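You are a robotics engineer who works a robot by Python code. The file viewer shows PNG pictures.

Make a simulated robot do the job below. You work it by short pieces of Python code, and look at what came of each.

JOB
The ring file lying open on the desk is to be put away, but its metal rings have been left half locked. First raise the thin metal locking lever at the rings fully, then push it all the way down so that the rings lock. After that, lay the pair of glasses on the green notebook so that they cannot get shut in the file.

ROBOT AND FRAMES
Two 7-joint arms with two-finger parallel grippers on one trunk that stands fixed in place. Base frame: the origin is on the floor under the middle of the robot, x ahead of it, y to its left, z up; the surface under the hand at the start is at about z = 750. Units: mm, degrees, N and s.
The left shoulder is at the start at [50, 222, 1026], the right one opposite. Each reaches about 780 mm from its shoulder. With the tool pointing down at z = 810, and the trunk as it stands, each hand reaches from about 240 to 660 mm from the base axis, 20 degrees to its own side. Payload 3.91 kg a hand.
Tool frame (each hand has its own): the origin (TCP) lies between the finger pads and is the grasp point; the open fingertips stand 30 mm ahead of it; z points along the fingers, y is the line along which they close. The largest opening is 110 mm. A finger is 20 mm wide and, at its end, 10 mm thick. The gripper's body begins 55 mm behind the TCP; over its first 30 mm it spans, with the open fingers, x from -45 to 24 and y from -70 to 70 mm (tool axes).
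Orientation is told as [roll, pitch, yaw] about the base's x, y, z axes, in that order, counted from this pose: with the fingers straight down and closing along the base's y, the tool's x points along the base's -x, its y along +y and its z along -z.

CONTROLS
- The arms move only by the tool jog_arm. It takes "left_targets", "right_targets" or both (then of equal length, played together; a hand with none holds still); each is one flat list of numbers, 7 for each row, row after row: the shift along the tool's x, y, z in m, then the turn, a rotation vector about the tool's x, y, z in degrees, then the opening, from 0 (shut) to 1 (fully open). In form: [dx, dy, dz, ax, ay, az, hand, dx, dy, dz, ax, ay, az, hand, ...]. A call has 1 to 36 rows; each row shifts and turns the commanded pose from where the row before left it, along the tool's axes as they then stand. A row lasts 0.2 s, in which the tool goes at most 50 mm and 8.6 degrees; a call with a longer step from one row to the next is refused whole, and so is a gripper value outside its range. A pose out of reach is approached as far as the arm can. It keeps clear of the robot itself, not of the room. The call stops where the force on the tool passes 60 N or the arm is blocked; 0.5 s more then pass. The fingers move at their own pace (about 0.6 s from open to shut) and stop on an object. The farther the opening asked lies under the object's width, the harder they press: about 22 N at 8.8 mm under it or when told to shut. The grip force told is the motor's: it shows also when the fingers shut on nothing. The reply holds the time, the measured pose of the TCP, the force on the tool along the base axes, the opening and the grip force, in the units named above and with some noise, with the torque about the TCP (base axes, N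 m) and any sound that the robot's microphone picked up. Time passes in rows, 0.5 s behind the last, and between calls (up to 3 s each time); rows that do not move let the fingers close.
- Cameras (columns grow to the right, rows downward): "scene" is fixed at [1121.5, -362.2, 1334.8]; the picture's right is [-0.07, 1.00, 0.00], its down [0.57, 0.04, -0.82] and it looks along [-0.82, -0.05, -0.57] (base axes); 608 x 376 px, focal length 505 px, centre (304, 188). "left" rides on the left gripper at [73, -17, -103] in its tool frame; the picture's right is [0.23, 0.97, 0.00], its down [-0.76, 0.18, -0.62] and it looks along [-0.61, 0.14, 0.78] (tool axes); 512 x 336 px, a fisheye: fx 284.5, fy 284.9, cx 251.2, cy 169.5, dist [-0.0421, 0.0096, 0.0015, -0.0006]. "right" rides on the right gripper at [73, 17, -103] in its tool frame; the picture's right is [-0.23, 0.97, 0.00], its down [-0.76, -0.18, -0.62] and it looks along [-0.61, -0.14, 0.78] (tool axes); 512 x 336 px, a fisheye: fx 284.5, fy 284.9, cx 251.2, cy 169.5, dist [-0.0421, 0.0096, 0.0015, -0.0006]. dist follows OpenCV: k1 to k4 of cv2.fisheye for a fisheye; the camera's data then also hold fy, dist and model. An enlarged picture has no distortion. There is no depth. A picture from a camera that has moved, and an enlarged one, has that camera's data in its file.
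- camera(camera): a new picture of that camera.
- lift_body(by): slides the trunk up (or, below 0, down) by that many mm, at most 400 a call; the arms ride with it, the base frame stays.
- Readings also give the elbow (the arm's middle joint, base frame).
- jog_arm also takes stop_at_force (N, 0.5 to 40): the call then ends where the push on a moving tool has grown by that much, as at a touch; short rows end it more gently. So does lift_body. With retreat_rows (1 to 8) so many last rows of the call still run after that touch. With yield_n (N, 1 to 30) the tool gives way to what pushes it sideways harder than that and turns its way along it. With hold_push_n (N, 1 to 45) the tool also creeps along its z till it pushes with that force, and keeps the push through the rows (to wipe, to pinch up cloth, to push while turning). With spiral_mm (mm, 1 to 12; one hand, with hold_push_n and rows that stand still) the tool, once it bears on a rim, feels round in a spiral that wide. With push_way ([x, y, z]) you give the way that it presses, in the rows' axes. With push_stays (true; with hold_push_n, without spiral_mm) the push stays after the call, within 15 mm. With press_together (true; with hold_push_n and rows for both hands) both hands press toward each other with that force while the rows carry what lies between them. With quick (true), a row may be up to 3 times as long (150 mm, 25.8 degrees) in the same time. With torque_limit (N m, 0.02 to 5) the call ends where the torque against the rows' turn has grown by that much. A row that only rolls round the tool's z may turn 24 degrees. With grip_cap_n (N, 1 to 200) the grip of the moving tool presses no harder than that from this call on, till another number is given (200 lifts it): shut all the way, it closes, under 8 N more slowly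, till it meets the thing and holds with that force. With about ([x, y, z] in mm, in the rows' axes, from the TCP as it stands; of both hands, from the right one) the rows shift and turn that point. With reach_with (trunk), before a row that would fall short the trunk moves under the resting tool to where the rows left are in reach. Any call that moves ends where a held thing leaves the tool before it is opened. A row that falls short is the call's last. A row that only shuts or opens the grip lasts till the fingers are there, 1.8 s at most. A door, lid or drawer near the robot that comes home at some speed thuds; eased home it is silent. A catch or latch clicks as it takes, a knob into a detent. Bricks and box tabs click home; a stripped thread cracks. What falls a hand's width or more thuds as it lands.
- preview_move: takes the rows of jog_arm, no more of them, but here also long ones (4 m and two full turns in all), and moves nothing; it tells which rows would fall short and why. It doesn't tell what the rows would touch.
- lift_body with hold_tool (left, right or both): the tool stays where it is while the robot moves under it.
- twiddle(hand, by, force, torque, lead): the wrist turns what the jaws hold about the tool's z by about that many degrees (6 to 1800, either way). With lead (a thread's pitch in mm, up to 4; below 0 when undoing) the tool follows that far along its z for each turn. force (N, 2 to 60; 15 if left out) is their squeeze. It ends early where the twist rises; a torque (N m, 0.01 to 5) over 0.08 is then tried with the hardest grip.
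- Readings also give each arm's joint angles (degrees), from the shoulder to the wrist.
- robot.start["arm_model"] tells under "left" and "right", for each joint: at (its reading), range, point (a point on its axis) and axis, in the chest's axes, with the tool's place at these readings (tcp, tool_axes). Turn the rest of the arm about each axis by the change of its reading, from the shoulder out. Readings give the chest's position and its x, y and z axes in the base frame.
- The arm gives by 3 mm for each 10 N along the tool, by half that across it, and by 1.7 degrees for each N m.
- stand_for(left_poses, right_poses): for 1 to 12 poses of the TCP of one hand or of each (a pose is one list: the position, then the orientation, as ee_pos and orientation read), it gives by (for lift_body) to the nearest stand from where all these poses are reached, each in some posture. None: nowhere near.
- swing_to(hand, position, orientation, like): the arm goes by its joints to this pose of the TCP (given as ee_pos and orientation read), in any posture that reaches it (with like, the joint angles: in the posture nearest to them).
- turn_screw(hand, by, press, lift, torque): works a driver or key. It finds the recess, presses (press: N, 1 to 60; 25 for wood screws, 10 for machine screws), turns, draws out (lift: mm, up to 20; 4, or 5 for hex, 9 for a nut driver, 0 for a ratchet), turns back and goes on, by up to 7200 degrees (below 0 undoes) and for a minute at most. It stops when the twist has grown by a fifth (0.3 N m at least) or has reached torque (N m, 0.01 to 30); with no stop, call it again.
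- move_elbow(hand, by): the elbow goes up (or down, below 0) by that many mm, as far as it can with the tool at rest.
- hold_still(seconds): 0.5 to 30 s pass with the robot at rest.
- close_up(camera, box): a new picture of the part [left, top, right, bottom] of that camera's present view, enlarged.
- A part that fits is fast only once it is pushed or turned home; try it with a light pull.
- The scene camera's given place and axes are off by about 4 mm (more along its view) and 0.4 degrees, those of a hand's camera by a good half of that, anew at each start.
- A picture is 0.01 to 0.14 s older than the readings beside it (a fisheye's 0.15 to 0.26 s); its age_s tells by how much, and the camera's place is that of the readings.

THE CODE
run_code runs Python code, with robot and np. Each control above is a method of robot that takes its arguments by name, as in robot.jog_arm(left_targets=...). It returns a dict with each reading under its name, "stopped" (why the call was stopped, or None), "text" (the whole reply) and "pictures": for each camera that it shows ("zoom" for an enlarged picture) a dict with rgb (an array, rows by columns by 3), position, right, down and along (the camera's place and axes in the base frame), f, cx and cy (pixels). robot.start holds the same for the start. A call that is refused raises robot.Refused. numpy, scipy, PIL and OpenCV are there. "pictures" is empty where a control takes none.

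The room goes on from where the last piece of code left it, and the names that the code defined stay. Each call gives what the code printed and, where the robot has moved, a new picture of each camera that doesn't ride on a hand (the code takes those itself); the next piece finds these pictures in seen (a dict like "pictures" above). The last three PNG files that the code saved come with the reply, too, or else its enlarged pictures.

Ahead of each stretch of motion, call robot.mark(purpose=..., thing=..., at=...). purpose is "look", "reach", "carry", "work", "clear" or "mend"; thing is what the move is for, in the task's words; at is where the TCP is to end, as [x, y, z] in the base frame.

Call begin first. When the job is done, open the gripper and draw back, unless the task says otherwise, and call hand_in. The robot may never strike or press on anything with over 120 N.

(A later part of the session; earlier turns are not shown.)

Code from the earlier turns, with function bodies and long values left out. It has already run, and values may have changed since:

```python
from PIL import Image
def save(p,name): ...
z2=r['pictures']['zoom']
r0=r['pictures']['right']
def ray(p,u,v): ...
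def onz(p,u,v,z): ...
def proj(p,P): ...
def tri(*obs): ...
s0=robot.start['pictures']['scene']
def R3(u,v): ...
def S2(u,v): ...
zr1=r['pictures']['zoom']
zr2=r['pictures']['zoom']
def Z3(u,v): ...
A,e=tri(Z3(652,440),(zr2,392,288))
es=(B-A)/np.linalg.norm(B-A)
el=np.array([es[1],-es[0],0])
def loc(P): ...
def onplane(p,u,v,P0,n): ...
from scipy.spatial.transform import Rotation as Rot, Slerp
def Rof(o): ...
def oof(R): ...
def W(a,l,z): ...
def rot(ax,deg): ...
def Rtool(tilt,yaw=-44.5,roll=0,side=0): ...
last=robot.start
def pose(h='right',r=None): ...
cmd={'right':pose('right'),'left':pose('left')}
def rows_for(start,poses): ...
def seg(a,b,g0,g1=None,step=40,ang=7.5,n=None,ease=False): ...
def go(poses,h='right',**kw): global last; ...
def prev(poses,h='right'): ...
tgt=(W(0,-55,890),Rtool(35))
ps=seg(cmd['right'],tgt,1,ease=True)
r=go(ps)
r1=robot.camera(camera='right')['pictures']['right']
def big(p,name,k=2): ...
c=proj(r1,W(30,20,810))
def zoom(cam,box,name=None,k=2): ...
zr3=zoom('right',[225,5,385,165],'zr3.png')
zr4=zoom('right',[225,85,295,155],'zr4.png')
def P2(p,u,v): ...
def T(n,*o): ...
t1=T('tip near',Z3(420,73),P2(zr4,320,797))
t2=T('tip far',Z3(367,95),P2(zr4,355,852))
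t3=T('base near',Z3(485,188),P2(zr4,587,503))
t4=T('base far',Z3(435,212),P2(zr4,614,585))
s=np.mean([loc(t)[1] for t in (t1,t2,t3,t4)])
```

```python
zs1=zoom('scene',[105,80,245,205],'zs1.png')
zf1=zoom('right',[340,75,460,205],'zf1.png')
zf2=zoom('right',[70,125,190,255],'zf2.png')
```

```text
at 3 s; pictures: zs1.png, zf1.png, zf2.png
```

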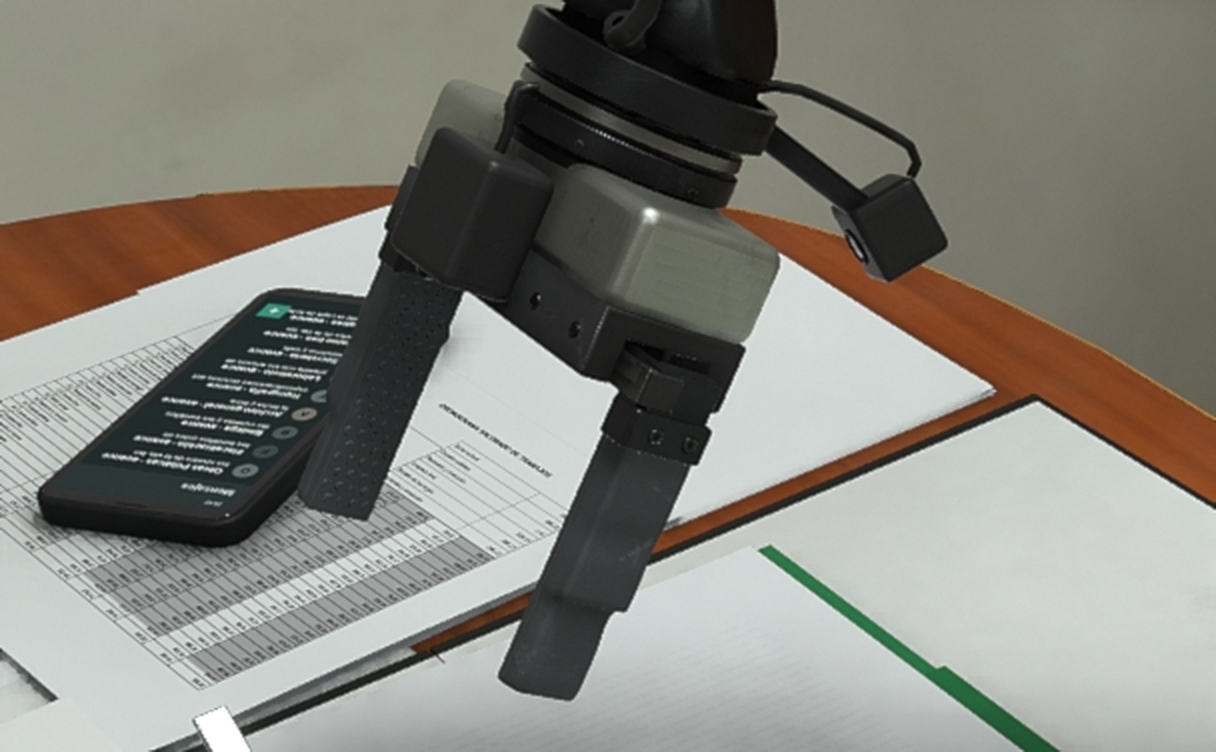

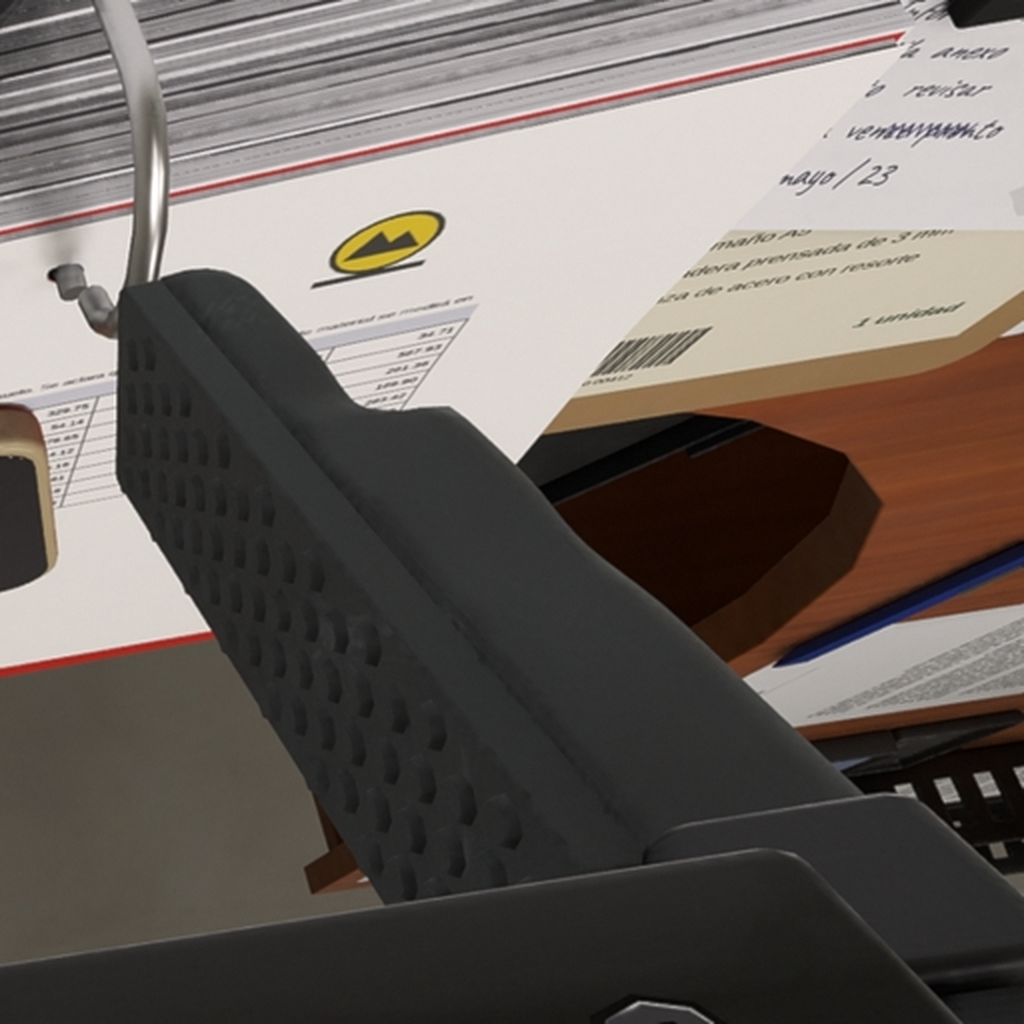

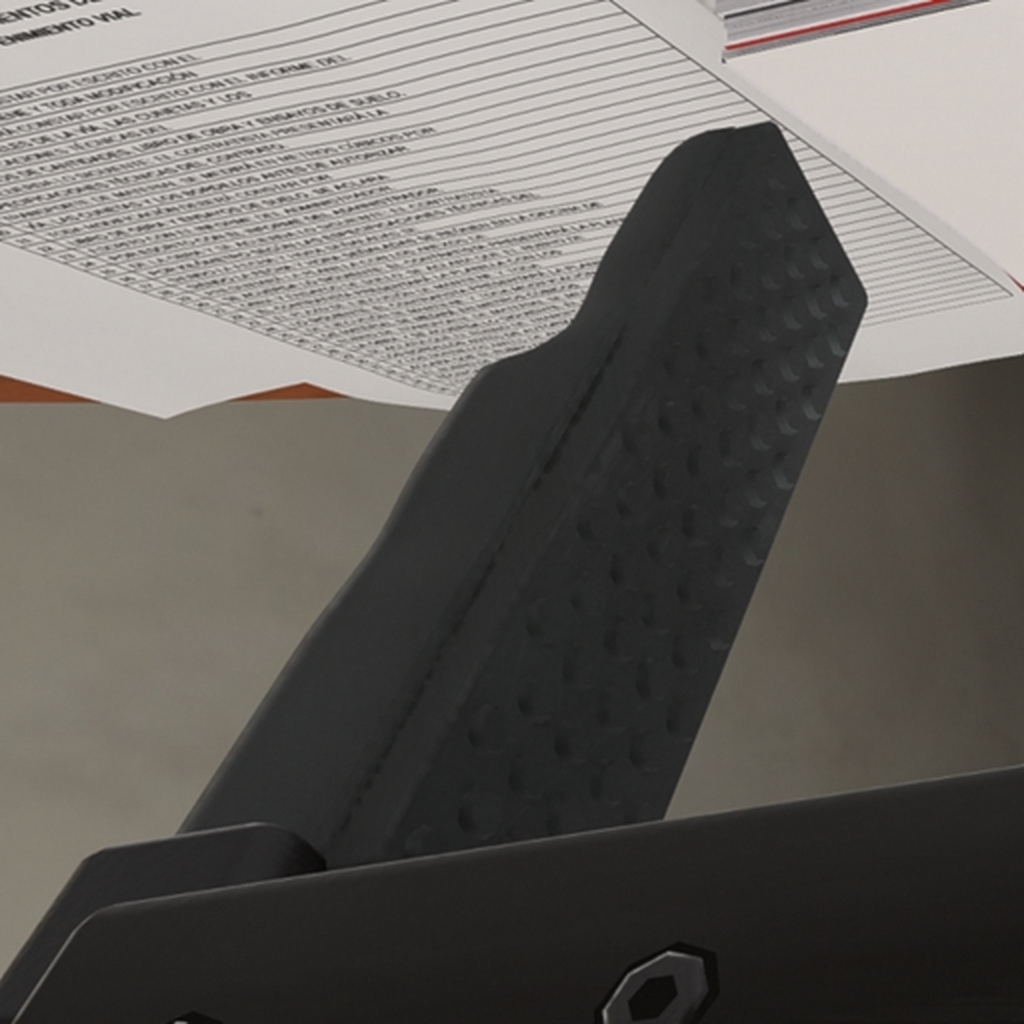

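```python
p,R=pose()
def tl(X): return R.T@(X-p)
for n,o in dict(pL=(P2(zf1,122,290),),pU=(P2(zf1,120,482),)).items():
    print(n,tl(onplane(*o[0],p+55*R[:,1],R[:,1])))
for n,o in dict(mL=(P2(zf2,775,124),P2(zs1,366,519)),mU=(P2(zf2,867,300),P2(zs1,304,506))).items():
    print(n,tl(onplane(*o[0],p-55*R[:,1],R[:,1])),tl(onplane(*o[1],p-55*R[:,1],R[:,1])),tl(tri(*o)[0]),tri(*o)[1])
for u,v in [(160,281),(205,270),(248,285),(350,405),(452,408),(580,545),(850,790)]:
    print(tl(onplane(*P2(zf1,u,v),p+10*R[:,0],R[:,0])))
print(tl(zf1['position']), np.round(R.T@zf1['along']*100,1))
```

```text
pL [10.8 55.  21. ]
pU [-7.1 55.  20.5]
mL [  5.9 -55.   30.4] [  8.1 -55.   29.5] [  7.  -53.8  28.8] [0.4, 0.4]
mU [-13.3 -55.   30.2] [-12.1 -55.   29.7] [-12.6 -54.4  29.4] [0.1, 0.1]
[10.  58.7 22.9]
[10.  62.4 23.2]
[10.  64.2 19. ]
[10.  63.5 -1.9]
[10.  68.9 -4.8]
[ 10.   68.1 -22.2]
[ 10.   68.6 -44.7]
[  71.8   16.1 -101.1] [-60.7 -13.9  78.3]
at 3 s; pictures: none, as the robot has not moved
```

```python
from scipy.optimize import least_squares
p1,R1=pose(); p0_,R0_=pose('right',robot.start)
def adj(p,dt,dw):
    q=dict(p); M=Rot.from_rotvec(np.radians(dw)).as_matrix()
    q['position']=np.array(p['position'])+dt
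    for k in('right','down','along'): q[k]=M@np.array(p[k])
    return q
def camax(p): return np.array([p['right'],p['down'],p['along']]).T
def adjh(p,x): C=camax(p); return adj(p,C@x[:3],C@x[3:6])
def is_scene(p): return abs(p['position'][0]-1121.5)<0.5
pairs=[(Z3(420,73),P2(zr4,320,797)),(Z3(367,95),P2(zr4,355,852)),(Z3(485,188),P2(zr4,587,503)),(Z3(435,212),P2(zr4,614,585)),
(Z3(652,440),P2(zr3,135,355),(zr2,392,288)),(Z3(363,347),P2(zr4,547,370)),(Z3(587,586),P2(zr3,690,640)),(Z3(327,186),P2(r1,275,163),(zr2,144,217)),
(R3(623,333),S2(403,342)),(R3(1084,577),S2(588,478)),(R3(722,33),S2(495,292)),((zr1,214,165),(z2,296,65)),((zr1,381,241),(z2,475,130)),(Z3(152,58),P2(zf2,723,63))]
fing=[(P2(zf1,122,290),1,1),(P2(zf1,120,482),-1,1),(P2(zf2,775,124),1,-1),(P2(zf2,867,300),-1,-1),(P2(zs1,366,519),1,-1),(P2(zs1,304,506),-1,-1)]
def fix(o,x): return (adjh(o[0],x[6:12] if is_scene(o[0]) else x[:6]),o[1],o[2])
def res(x):
    r=list(x[:3]/2)+list(x[3:6]/.22)+list(x[6:9]/np.array([3,3,6]))+list(x[9:12]/.4)+[(x[12]-29)/3,(x[13]-9.7)/.5]
    for pr in pairs:
        ob=[fix(o,x) for o in pr]; X,_=tri(*ob)
        for o in ob:
            oo,d=ray(*o); r+=list(np.cross(d,X-oo)/.4)
    for o,sx,sy in fing:
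        X=p1+R1@(np.array([sx*x[13],sy*55,x[12]])+x[14:17]); oo,d=ray(*fix(o,x)); r+=list(np.cross(d,X-oo)/(.5 if is_scene(o[0]) else .25))
    r+=list(x[14:17]/.4)
    return np.array(r)
x0=np.zeros(17);x0[12]=30;x0[13]=10
sol=least_squares(res,x0);xc=sol.x;np.set_printoptions(precision=2);print(xc,sol.cost);np.set_printoptions(precision=1)
for pr in pairs: 
    X,e=tri(*[fix(o,xc) for o in pr]);print(loc(X),e)
```

```text
[-2.87 -1.58 -0.34 -0.32  0.25 -0.11  0.64 -3.33  3.47  0.06 -0.05 -0.35
 27.41  9.59 -0.66 -0.18 -0.03] 33.494263104317305
[-13.5  16.6 849.6] [0.1, 0.1]
[-13.3  25.7 849.5] [0.2, 0.2]
[  3.5  16.3 835.6] [0.0, 0.0]
[  4.   25.3 836. ] [0.5, 0.5]
[ -0.1  -1.3 770.4] [0.3, 0.7, 0.5]
[  0.8  40.8 813.8] [0.0, 0.0]
[ 78.2  39.7 813.5] [0.9, 0.9]
[-107.2   10.7  770.6] [0.5, 0.4, 0.5]
[-109.6 -203.8  761.7] [0.0, 0.0]
[ 185.7 -206.5  763.2] [0.1, 0.1]
[-139.8 -343.5  756. ] [0.7, 0.7]
[  10.4 -426.9  769.4] [0.2, 0.2]
[ 105.3 -447.6  770.6] [0.4, 0.4]
[-106.4   33.3  810.1] [0.5, 0.5]
at 3 s; pictures: none, as the robot has not moved
```

```python
UP=np.array([0,0,1.])
def Rl(lean,tilt=35):
    R=Rtool(tilt)
    S=rot(el,lean)@R
    return S
print('y axis',loc(A+Rl(20)[:,1]*100)-[0,0,A[2]])
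CT=np.array([9.6,0,28.])
PIV=np.array([86.,768.]); GAP=24.
def raise_pose(th,lean,off=0.,depth=10.,l=19.5):
    R=Rl(lean); t=PIV+128.5*np.array([-np.cos(np.radians(th)),np.sin(np.radians(th))])
    n=np.array([np.cos(np.radians(lean)),np.sin(np.radians(lean))]); d=np.array([n[1],-n[0]])
    c=t+depth*d+(GAP/2-off)*n
    return (W(c[0],l,c[1])-R@CT,R,GAP/110)
g=raise_pose(38.05,20,off=4)
ps=seg(cmd['right'],g,1,GAP/110,n=9,ease=True)
prev(ps+[raise_pose(t,20-(t-38)*0.3) for t in range(40,92,4)])
print(loc(g[0]),loc(g[0]+g[1]@CT))
```

```text
y axis [94.   0.  34.2]
every row is in reach
[-14.   11.3 867.3] [ -4.3  19.5 840.5]
at 3 s; pictures: scene
```

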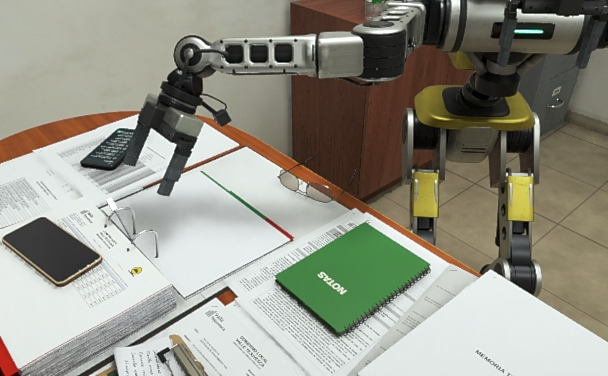

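```python
robot.mark(purpose='reach',thing='locking lever',at=[float(x) for x in g[0]])
r=go(ps)
def Cnow(): 
    p,R=pose(); return loc(p+R@CT)
print('C',Cnow())
def look(tag,ctr,hs=55,ss=45):
    h=robot.camera(camera='right')['pictures']['right']; c=proj(h,ctr)
    zh=zoom('right',[c[0]-hs,c[1]-hs,c[0]+hs,c[1]+hs],tag+'h.png')
    c=proj(s0,ctr); zs=zoom('scene',[c[0]-ss*1.6,c[1]-ss,c[0]+ss*1.6,c[1]+ss],tag+'s.png')
    return zh,zs
ah,as_=look('a',W(0,21,835))
```

```text
stopped None | pos [ 463.8 -716.9  866.4] loc [-11.9  10.5 866.4] ori [24.0, -32.6, -58.3] F [0.3, -0.4, 0.3] gap 24.2 grip 0.0 err [ 0.8  2.  -0.9]
C [ -2.2  18.7 839.7]
at 5 s; pictures: scene, ah.png, as.png
```

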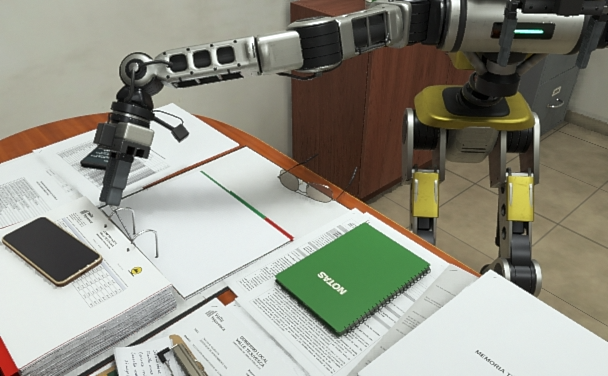

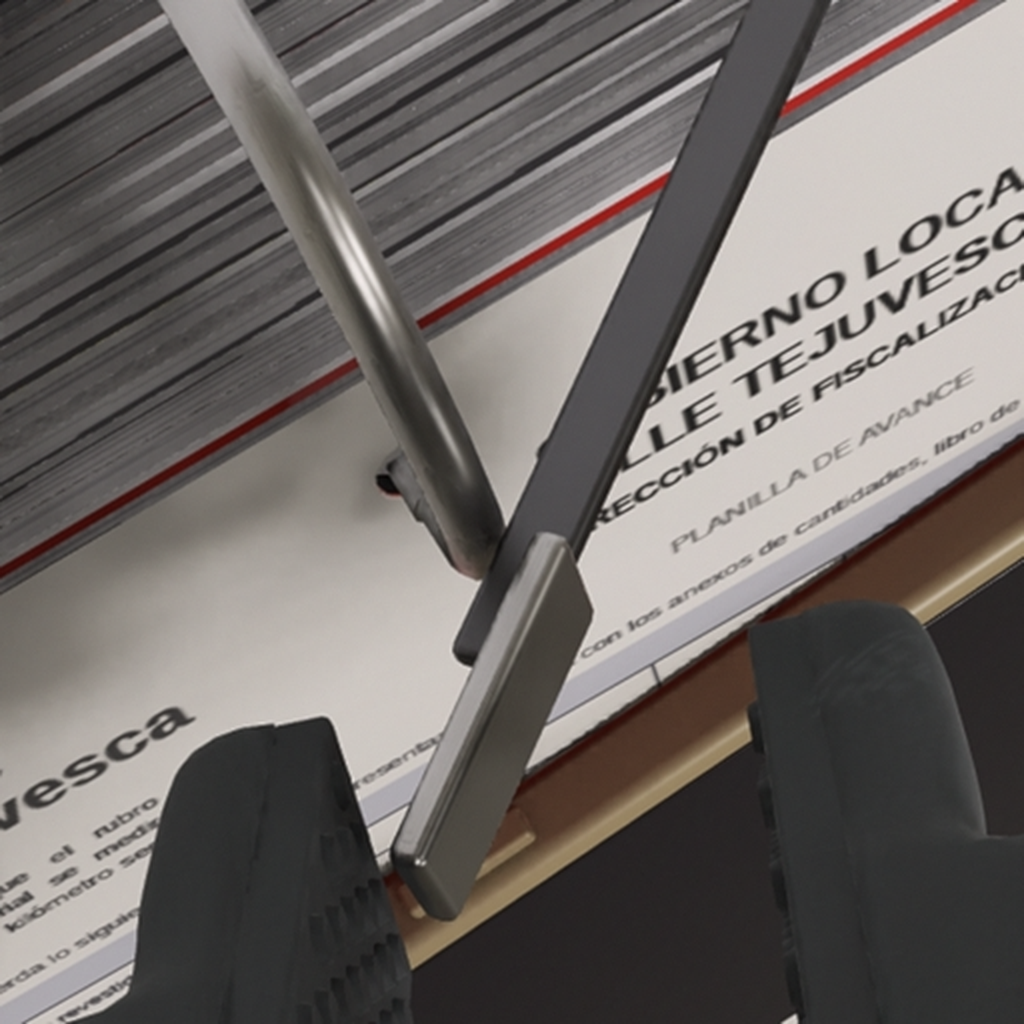

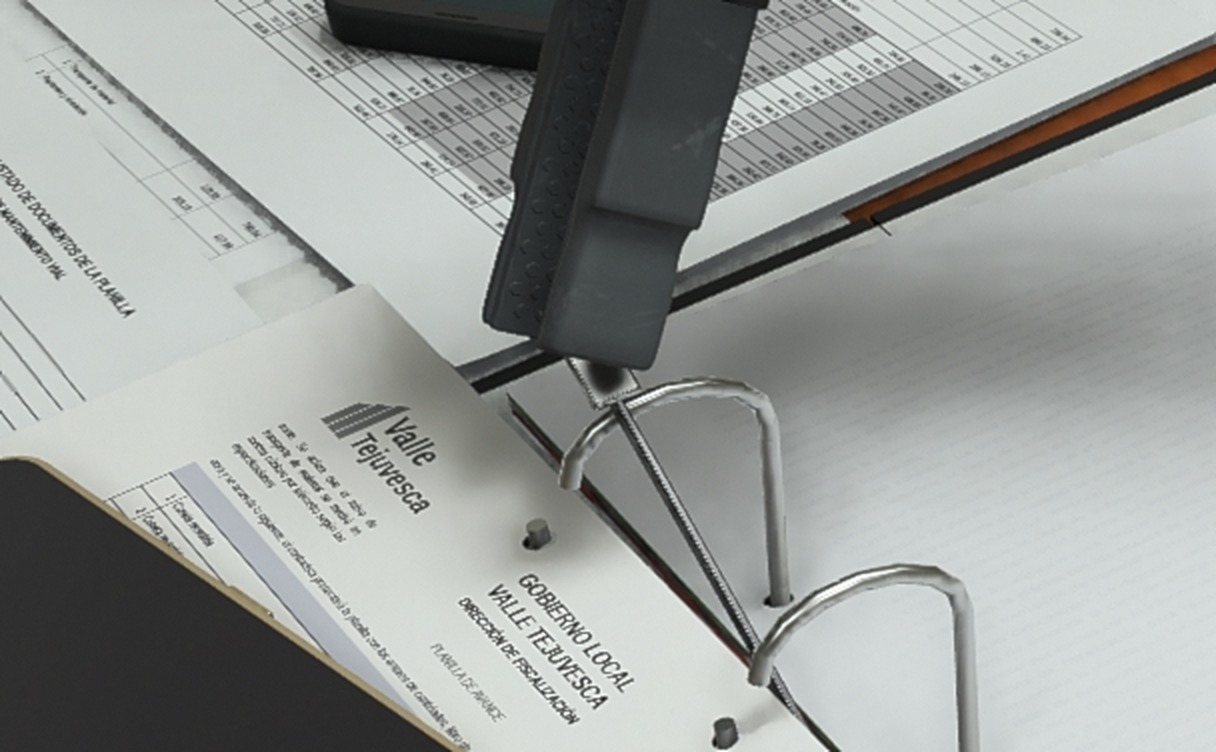

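```python
cmd['right']=(cmd['right'][0]+np.array([.5,1.7,0]),cmd['right'][1])
def lean_of(t): return 20-(t-38)*0.35
ths=np.arange(38.5,62,1.8)
ps=[raise_pose(t,lean_of(t),depth=10-min(1.5,(t-38)*.1)) for t in ths]
robot.mark(purpose='work',thing='locking lever',at=[float(x) for x in ps[-1][0]])
r=go(ps,stop_at_force=5); print(ths[-1]); print([l for l in r['text'].split('\n') if not l.startswith(('left','right','chest','trunk'))])
print('C',Cnow())
bh,bs=look('b',W(35,21,835),hs=90,ss=50)
```

```text
stopped stopped in row 14 (right hand): the force on the tool changed by as much as was asked; the commanded pose now lies on the row's line, as far along as the tool got | pos [ 494.  -690.   900.4] loc [ 28.4  13.2 900.4] ori [14.1, -34.2, -52.8] F [-0.9, -0.7, -0.8] gap 24.6 grip 0.9 err [-2.  -4.7 -2.9]
61.89999999999996
['time: 8.6', "stopped in row 14 (right hand): the force on the tool changed by as much as was asked; the commanded pose now lies on the row's line, as far along as the tool got"]
C [ 34.1  21.4 872.5]
at 9 s; pictures: scene, bh.png, bs.png
```

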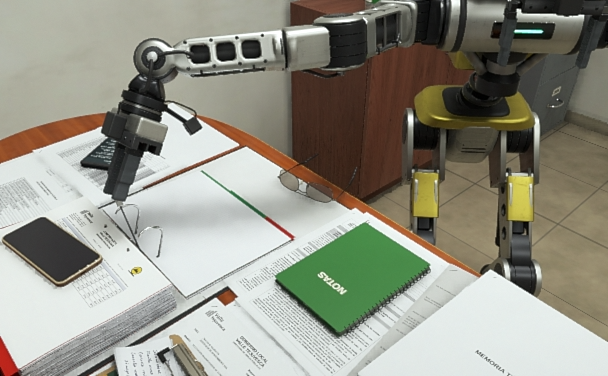

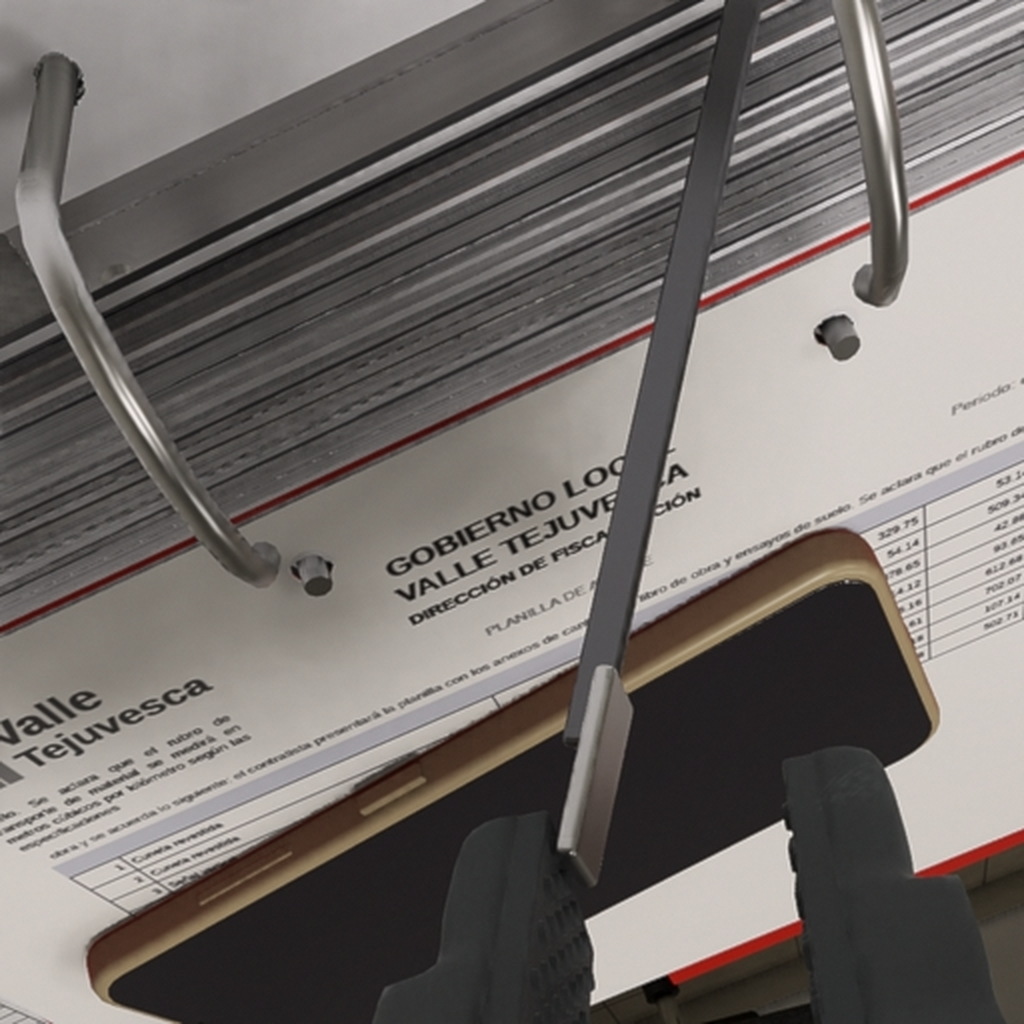

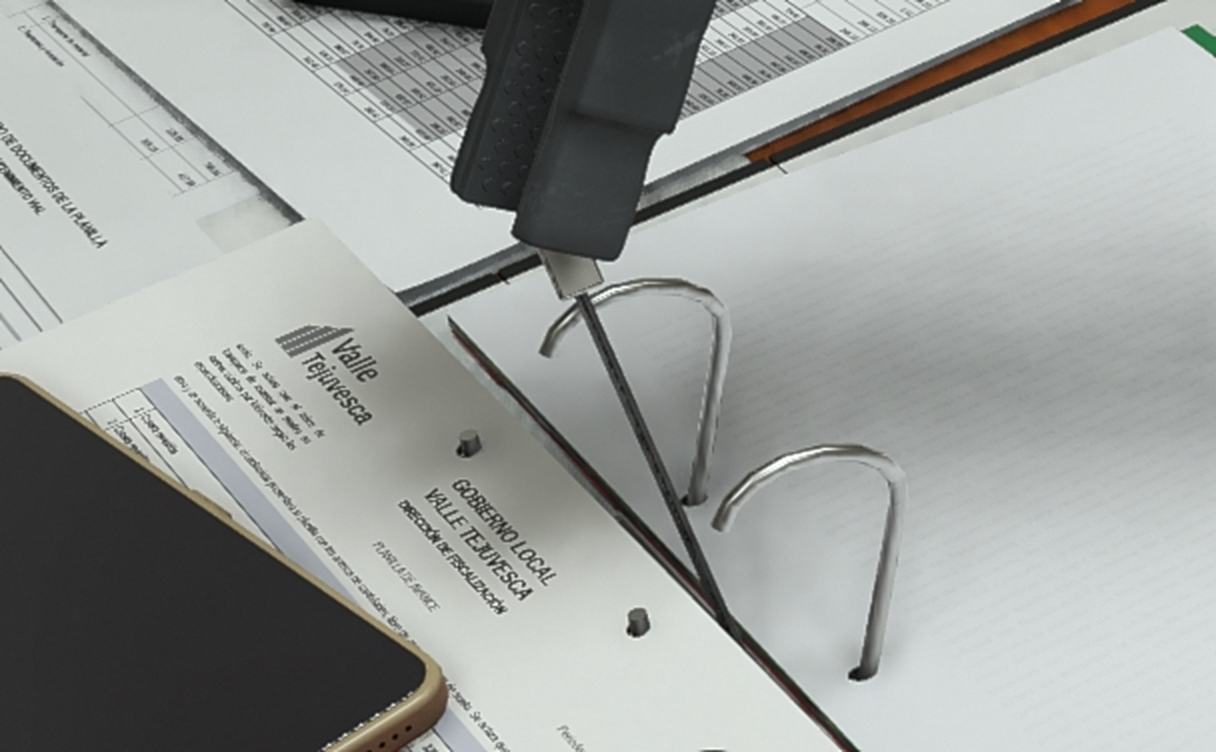

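```python
def F(o): return fix(o,xc)
def TT(n,*o):
    X,e=tri(*[F(k) for k in o]); print(n,X,'loc',loc(X),e); return X
TT('base near',P2(bh,610,665),P2(bs,604,286))
TT('base far',P2(bh,633,708),P2(bs,561,301))
TT('postA',P2(bh,318,584),P2(bs,470,435))
TT('postB',P2(bh,846,348),P2(bs,638,614))
TT('ringtipA',P2(bh,268,553),P2(bs,545,354))
TT('ringtipB',P2(bh,866,276),P2(bs,719,527))
def onl(o,l): return loc(onplane(*F(o),A+l*el,el))
def ang(o1,o2,l=20.2):
    a,b=onl(o1,l),onl(o2,l); print(a,b,np.degrees(np.arctan2(b[2]-a[2],a[0]-b[0]))); return a,b
L1=ang(P2(bh,737,10),P2(bh,602,640))
L0=ang(P2(zr3,680,318),P2(zr3,245,762))
La=ang(P2(ah,778,10),P2(ah,545,520))
def isect(L,M):
    a,b=L[0][[0,2]],L[1][[0,2]];c,d=M[0][[0,2]],M[1][[0,2]]
    t=np.linalg.solve(np.array([b-a,c-d]).T,c-a); return a+t[0]*(b-a)
print(isect(L0,L1),isect(La,L1))
print(onl(P2(bh,570,852),16.5), onl(P2(ah,420,862),16.5))
```

```text
base near [ 499.6 -687.9  860.1] loc [ 33.8  15.7 860.1] [0.2, 0.2]
base far [ 506.4 -694.1  860.7] loc [ 34.2  24.9 860.7] [0.1, 0.1]
postA [ 493.4 -729.8  812.7] loc [ -0.4  40.6 812.7] [0.3, 0.3]
postB [ 547.7 -672.7  812.6] loc [ 78.4  39.3 812.6] [0.3, 0.3]
ringtipA [ 478.7 -715.7  824.1] loc [ -0.7  20.3 824.1] [0.4, 0.4]
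ringtipB [ 532.2 -658.5  823.5] loc [ 77.6  18.3 823.5] [0.2, 0.2]
[ 79.5  20.2 773.7] [ 33.8  20.2 853.8] 60.34346510309152
[ 82.9  20.2 769.9] [  5.3  20.2 829.7] 37.62976818586868
[ 30.4  20.2 808.1] [  0.8  20.2 831.9] 38.84852447051523
[ 80.6 771.7] [ 84.8 764.2]
[ 22.7  16.5 879.1] [-16.   16.5 849.5]
at 9 s; pictures: none, as the robot has not moved
```

```python
p,R=cmd['right']; tdir=es*np.sin(np.radians(60))+UP*np.cos(np.radians(60))
ps=[(p+tdir*d,R,GAP/110) for d in (0.7,1.4,2.1,2.1,2.1,2.1)]
robot.mark(purpose='work',thing='locking lever',at=[float(x) for x in ps[-1][0]])
def extra(r): print([l for l in r['text'].split('\n') if not l.startswith(('left','right','chest','trunk'))])
r=go(ps,stop_at_force=9); extra(r); print('C',Cnow())
ch,cs=look('c',W(35,21,835),hs=90,ss=50)
```

```text
stopped None | pos [ 494.5 -689.6  900.5] loc [ 29.   13.2 900.5] ori [13.9, -34.3, -52.8] F [-3.3, -3.5, -1.8] gap 25.2 grip 2.2 err [-0.8 -0.9 -0.9]
['time: 10.0']
C [ 34.6  21.5 872.6]
at 10 s; pictures: scene, ch.png, cs.png
```

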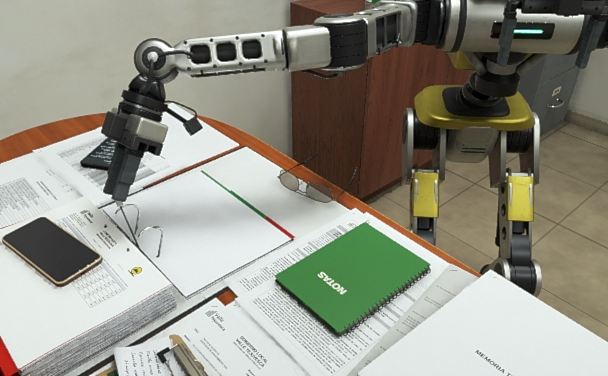

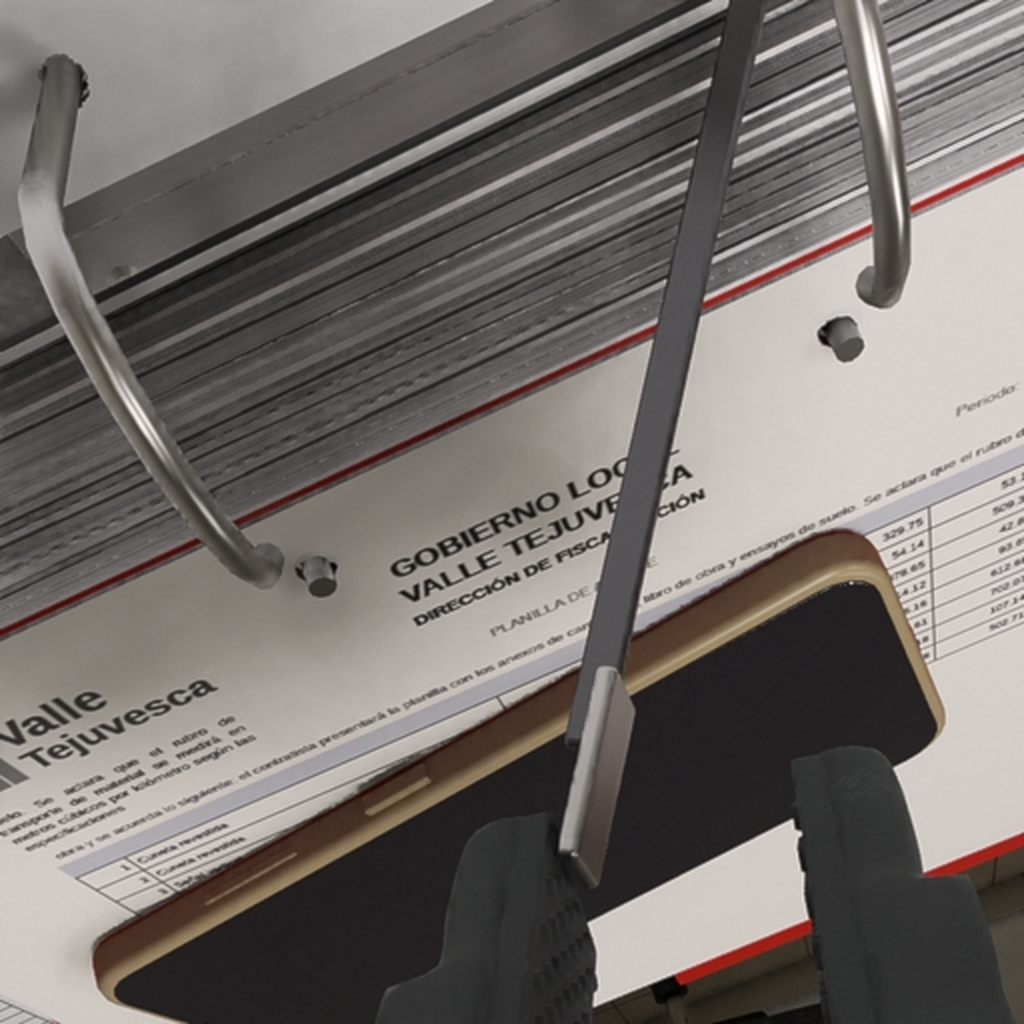

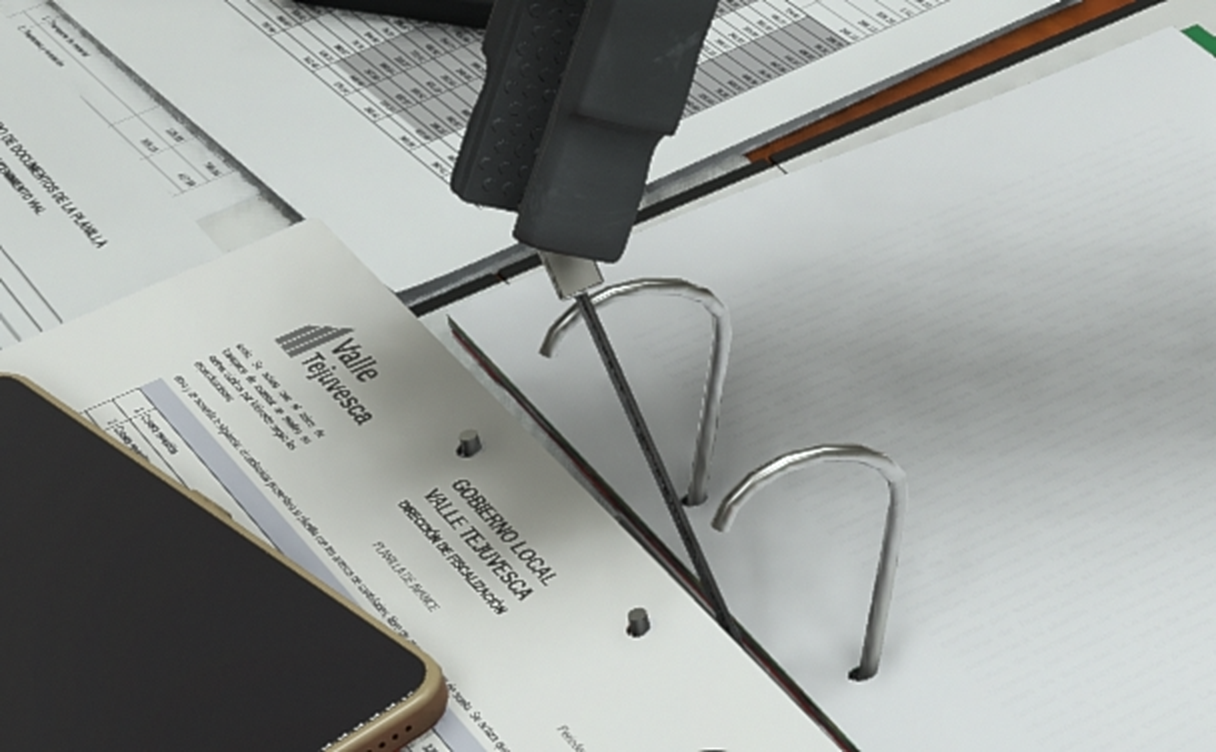

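```python
PIV=np.array([84.,767.])
def down_pose(th,lean,l,rr=118.,tilt=35):
    R=Rl(lean,tilt); c_,s_=np.cos(np.radians(th)),np.sin(np.radians(th))
    e=PIV+rr*np.array([-c_,s_])+3.5*np.array([s_,c_])
    n=np.array([np.cos(np.radians(lean)),np.sin(np.radians(lean))])
    c=e-GAP/2*n
    return (W(c[0],l,c[1])-R@CT,R,GAP/110)
first=down_pose(60,12,19.)
ps=seg(cmd['right'],first,GAP/110,n=4)
ps+=[down_pose(t,np.interp(t,[26,60],[0,12]),np.interp(t,[26,60],[14.7,19])) for t in np.linspace(57.7,23,16)]
prev(ps+[down_pose(t,0,14.7) for t in range(20,-9,-4)])
```

```text
every row is in reach
at 10 s; pictures: scene
```

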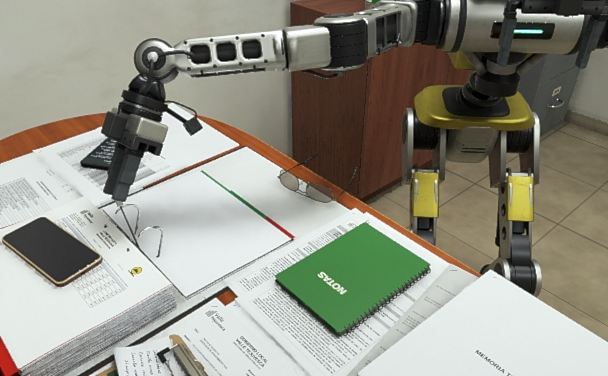

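```python
robot.mark(purpose='work',thing='locking lever',at=[float(x) for x in ps[-1][0]])
r=go(ps,stop_at_force=12); extra(r); print('C',Cnow())
dh,ds=look('d',W(-20,21,805),hs=75,ss=45)
```

```text
stopped None | pos [ 444.3 -729.5  845.5] loc [-34.6   5.4 845.5] ori [0.9, -35.0, -44.7] F [-0.1, -0.9, 0.6] gap 24.1 grip 0.1 err [-0.3  1.2  0.7]
['time: 14.4']
C [-34.2  13.6 817.1]
at 14 s; pictures: scene, dh.png, ds.png
```

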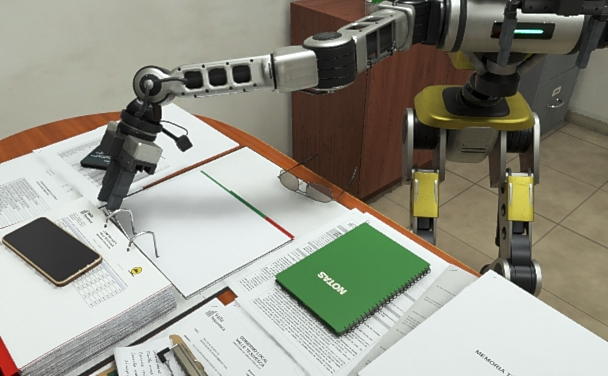

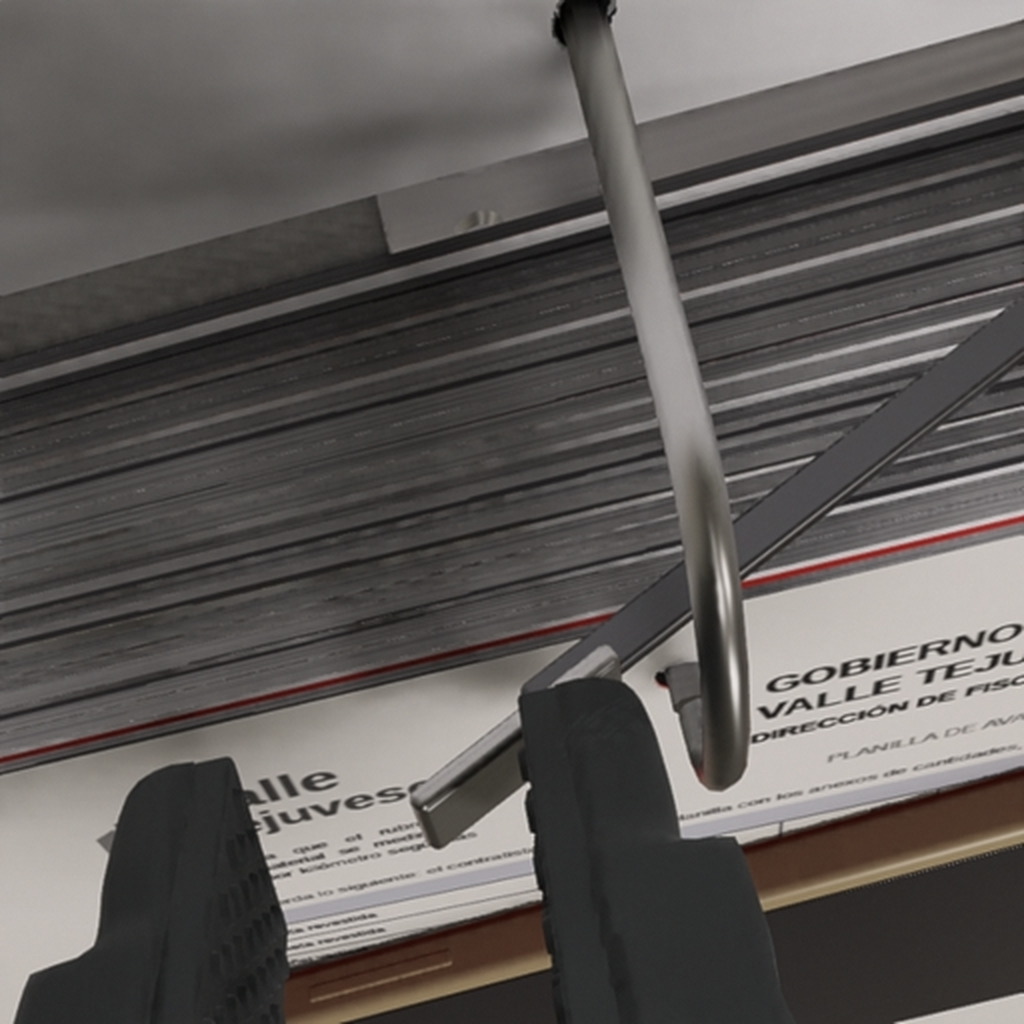

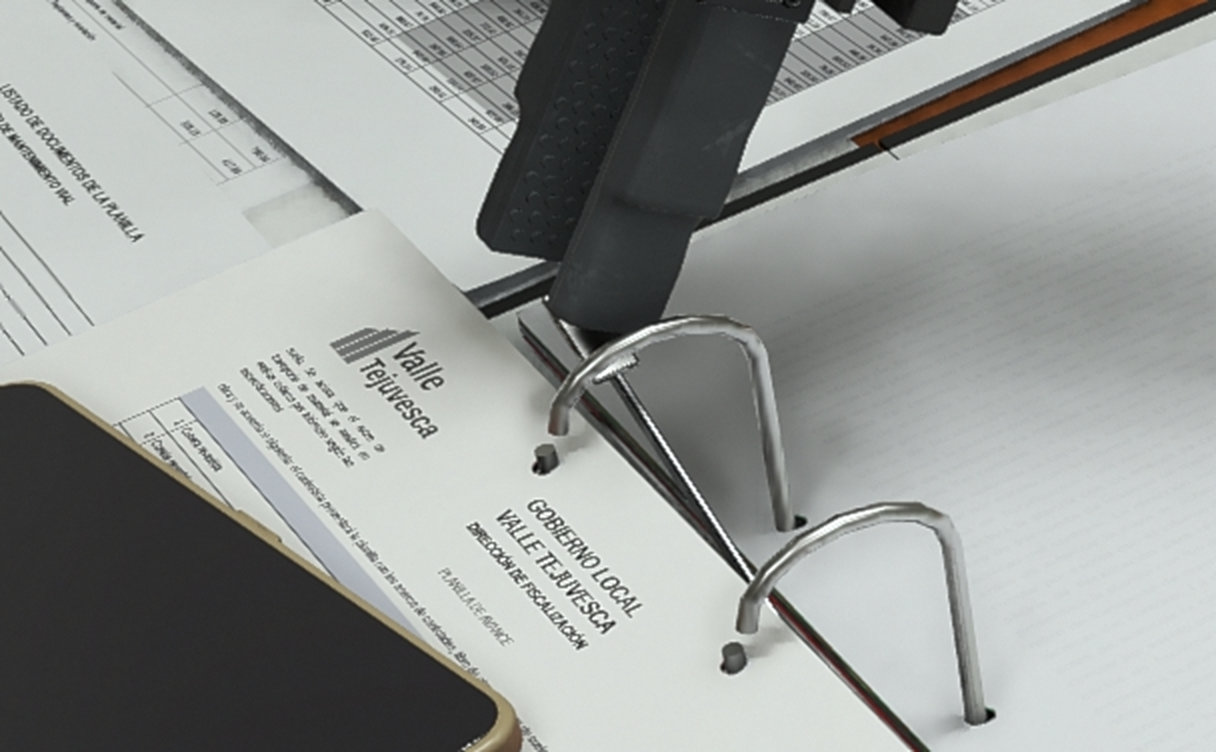

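```python
TT('tab base near',P2(dh,618,658),P2(ds,636,358))
TT('tab tip far',P2(dh,440,849),P2(ds,544,297))
TT('finger- upper',P2(dh,288,935),P2(ds,491,250))
p,R=pose()
print('f+ lower',loc(onplane(*F(P2(dh,521,693)),p+12.05*R[:,1],R[:,1])),loc(onplane(*F(P2(dh,521,693)),p+9.6*R[:,0],R[:,0])))
print('f- lower',loc(onplane(*F(P2(dh,230,759)),p-12.05*R[:,1],R[:,1])),loc(onplane(*F(P2(dh,230,759)),p+9.6*R[:,0],R[:,0])))
print('model upper',loc(p+R@np.array([-9.6,-12,27.4])))
for u,v in [(5,771),(480,652),(1000,547)]: print('thick top edge',loc(onz(*F(P2(dh,u,v)),809)))
for u,v in [(380,212),(500,337),(800,650)]: print('thick top edge s',loc(onz(*F(P2(ds,u,v)),809)))
for u,v in [(5,293),(378,195),(1000,25)]: print('thin edge',loc(onz(*F(P2(dh,u,v)),769.7)))
for u,v in [(5,363),(390,255)]: print('thick bottom',loc(onz(*F(P2(dh,u,v)),757)))
```

```text
tab base near [ 467.9 -720.9  816.5] loc [-12.   16.2 816.5] [0.5, 0.5]
tab tip far [ 461.4 -740.6  826.4] loc [-30.5  25.4 826.4] [1.0, 1.0]
finger- upper [ 452.4 -754.1  830.8] loc [-46.5  28.4 830.8] [0.9, 0.9]
f+ lower [-21.  109.5 768.3] [-21.2  10.7 821.2]
f- lower [-46.3   8.6 822.6] [-46.7  10.3 821.7]
model upper [-46.3  29.  828.4]
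thick top edge [-72.9  26.7 809. ]
thick top edge [-24.2  23.9 809. ]
thick top edge [ 24.2  25.5 809. ]
thick top edge s [-105.8   32.   809. ]
thick top edge s [-46.5  31.  809. ]
thick top edge s [ 83.   28.7 809. ]
thin edge [-62.    7.9 769.7]
thin edge [-25.5   7.7 769.7]
thin edge [ 30.3   6.7 769.7]
thick bottom [-70.4  30.6 757. ]
thick bottom [-26.1  29.1 757. ]
at 14 s; pictures: none, as the robot has not moved
```

```python
np.set_printoptions(precision=2)
p,R=pose()
print(R.T@(dh['position']-p), (R.T@camax(dh)*100))
print(R1.T@(zf1['position']-p1), (R1.T@camax(zf1)*100))
print(R0_.T@(r0['position']-p0_), (R0_.T@camax(r0)*100))
print(res(xc)[-21:])
print(last['right_ee_pos'],last['right_orientation'])
rr=robot.camera(camera='right'); print(rr['text'])
np.set_printoptions(precision=1)
```

```text
[  71.49   16.89 -104.01] [[-22.56 -76.16 -60.75]
 [ 97.42 -17.6  -14.11]
 [  0.05 -62.36  78.16]]
[  71.76   16.1  -101.09] [[-22.53 -76.24 -60.66]
 [ 97.42 -17.77 -13.88]
 [ -0.2  -62.23  78.28]]
[  71.19   17.15 -102.75] [[-22.94 -76.29 -60.45]
 [ 97.33 -18.03 -14.18]
 [ -0.07 -62.09  78.39]]
[-0.78 -1.1  -0.39 -0.75 -0.31 -1.33  1.14  0.48 -0.28  0.1  -0.15  0.48
  1.14 -0.98 -1.03  2.02 -0.68 -2.61 -1.64 -0.44 -0.07]
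[444.3, -729.5, 845.5] [0.9, -35.0, -44.7]
taken
at 14 s; pictures: none, as the robot has not moved
```

```python
ths=list(np.arange(21,6,-2.))+list(np.arange(6,-3.1,-1.))
ps=[down_pose(t,0,15.1) for t in ths]
robot.mark(purpose='work',thing='locking lever',at=[float(x) for x in ps[-1][0]])
r=go(ps,stop_at_force=12); extra(r); print('C',Cnow(), r['right_ft_torque'])
eh,es_=look('e',W(-25,21,785),hs=85,ss=45)
```

```text
stopped None | pos [ 437.1 -735.3  794. ] loc [-43.8   4.3 794. ] ori [0.8, -35.0, -44.6] F [0.8, 0.7, 0.3] gap 24.1 grip 0.0 err [-0.3  3.4  1.2]
['time: 18.4']
C [-43.4  12.5 765.6] [-0.01, 0.03, 0.02]
at 18 s; pictures: scene, eh.png, es.png
```

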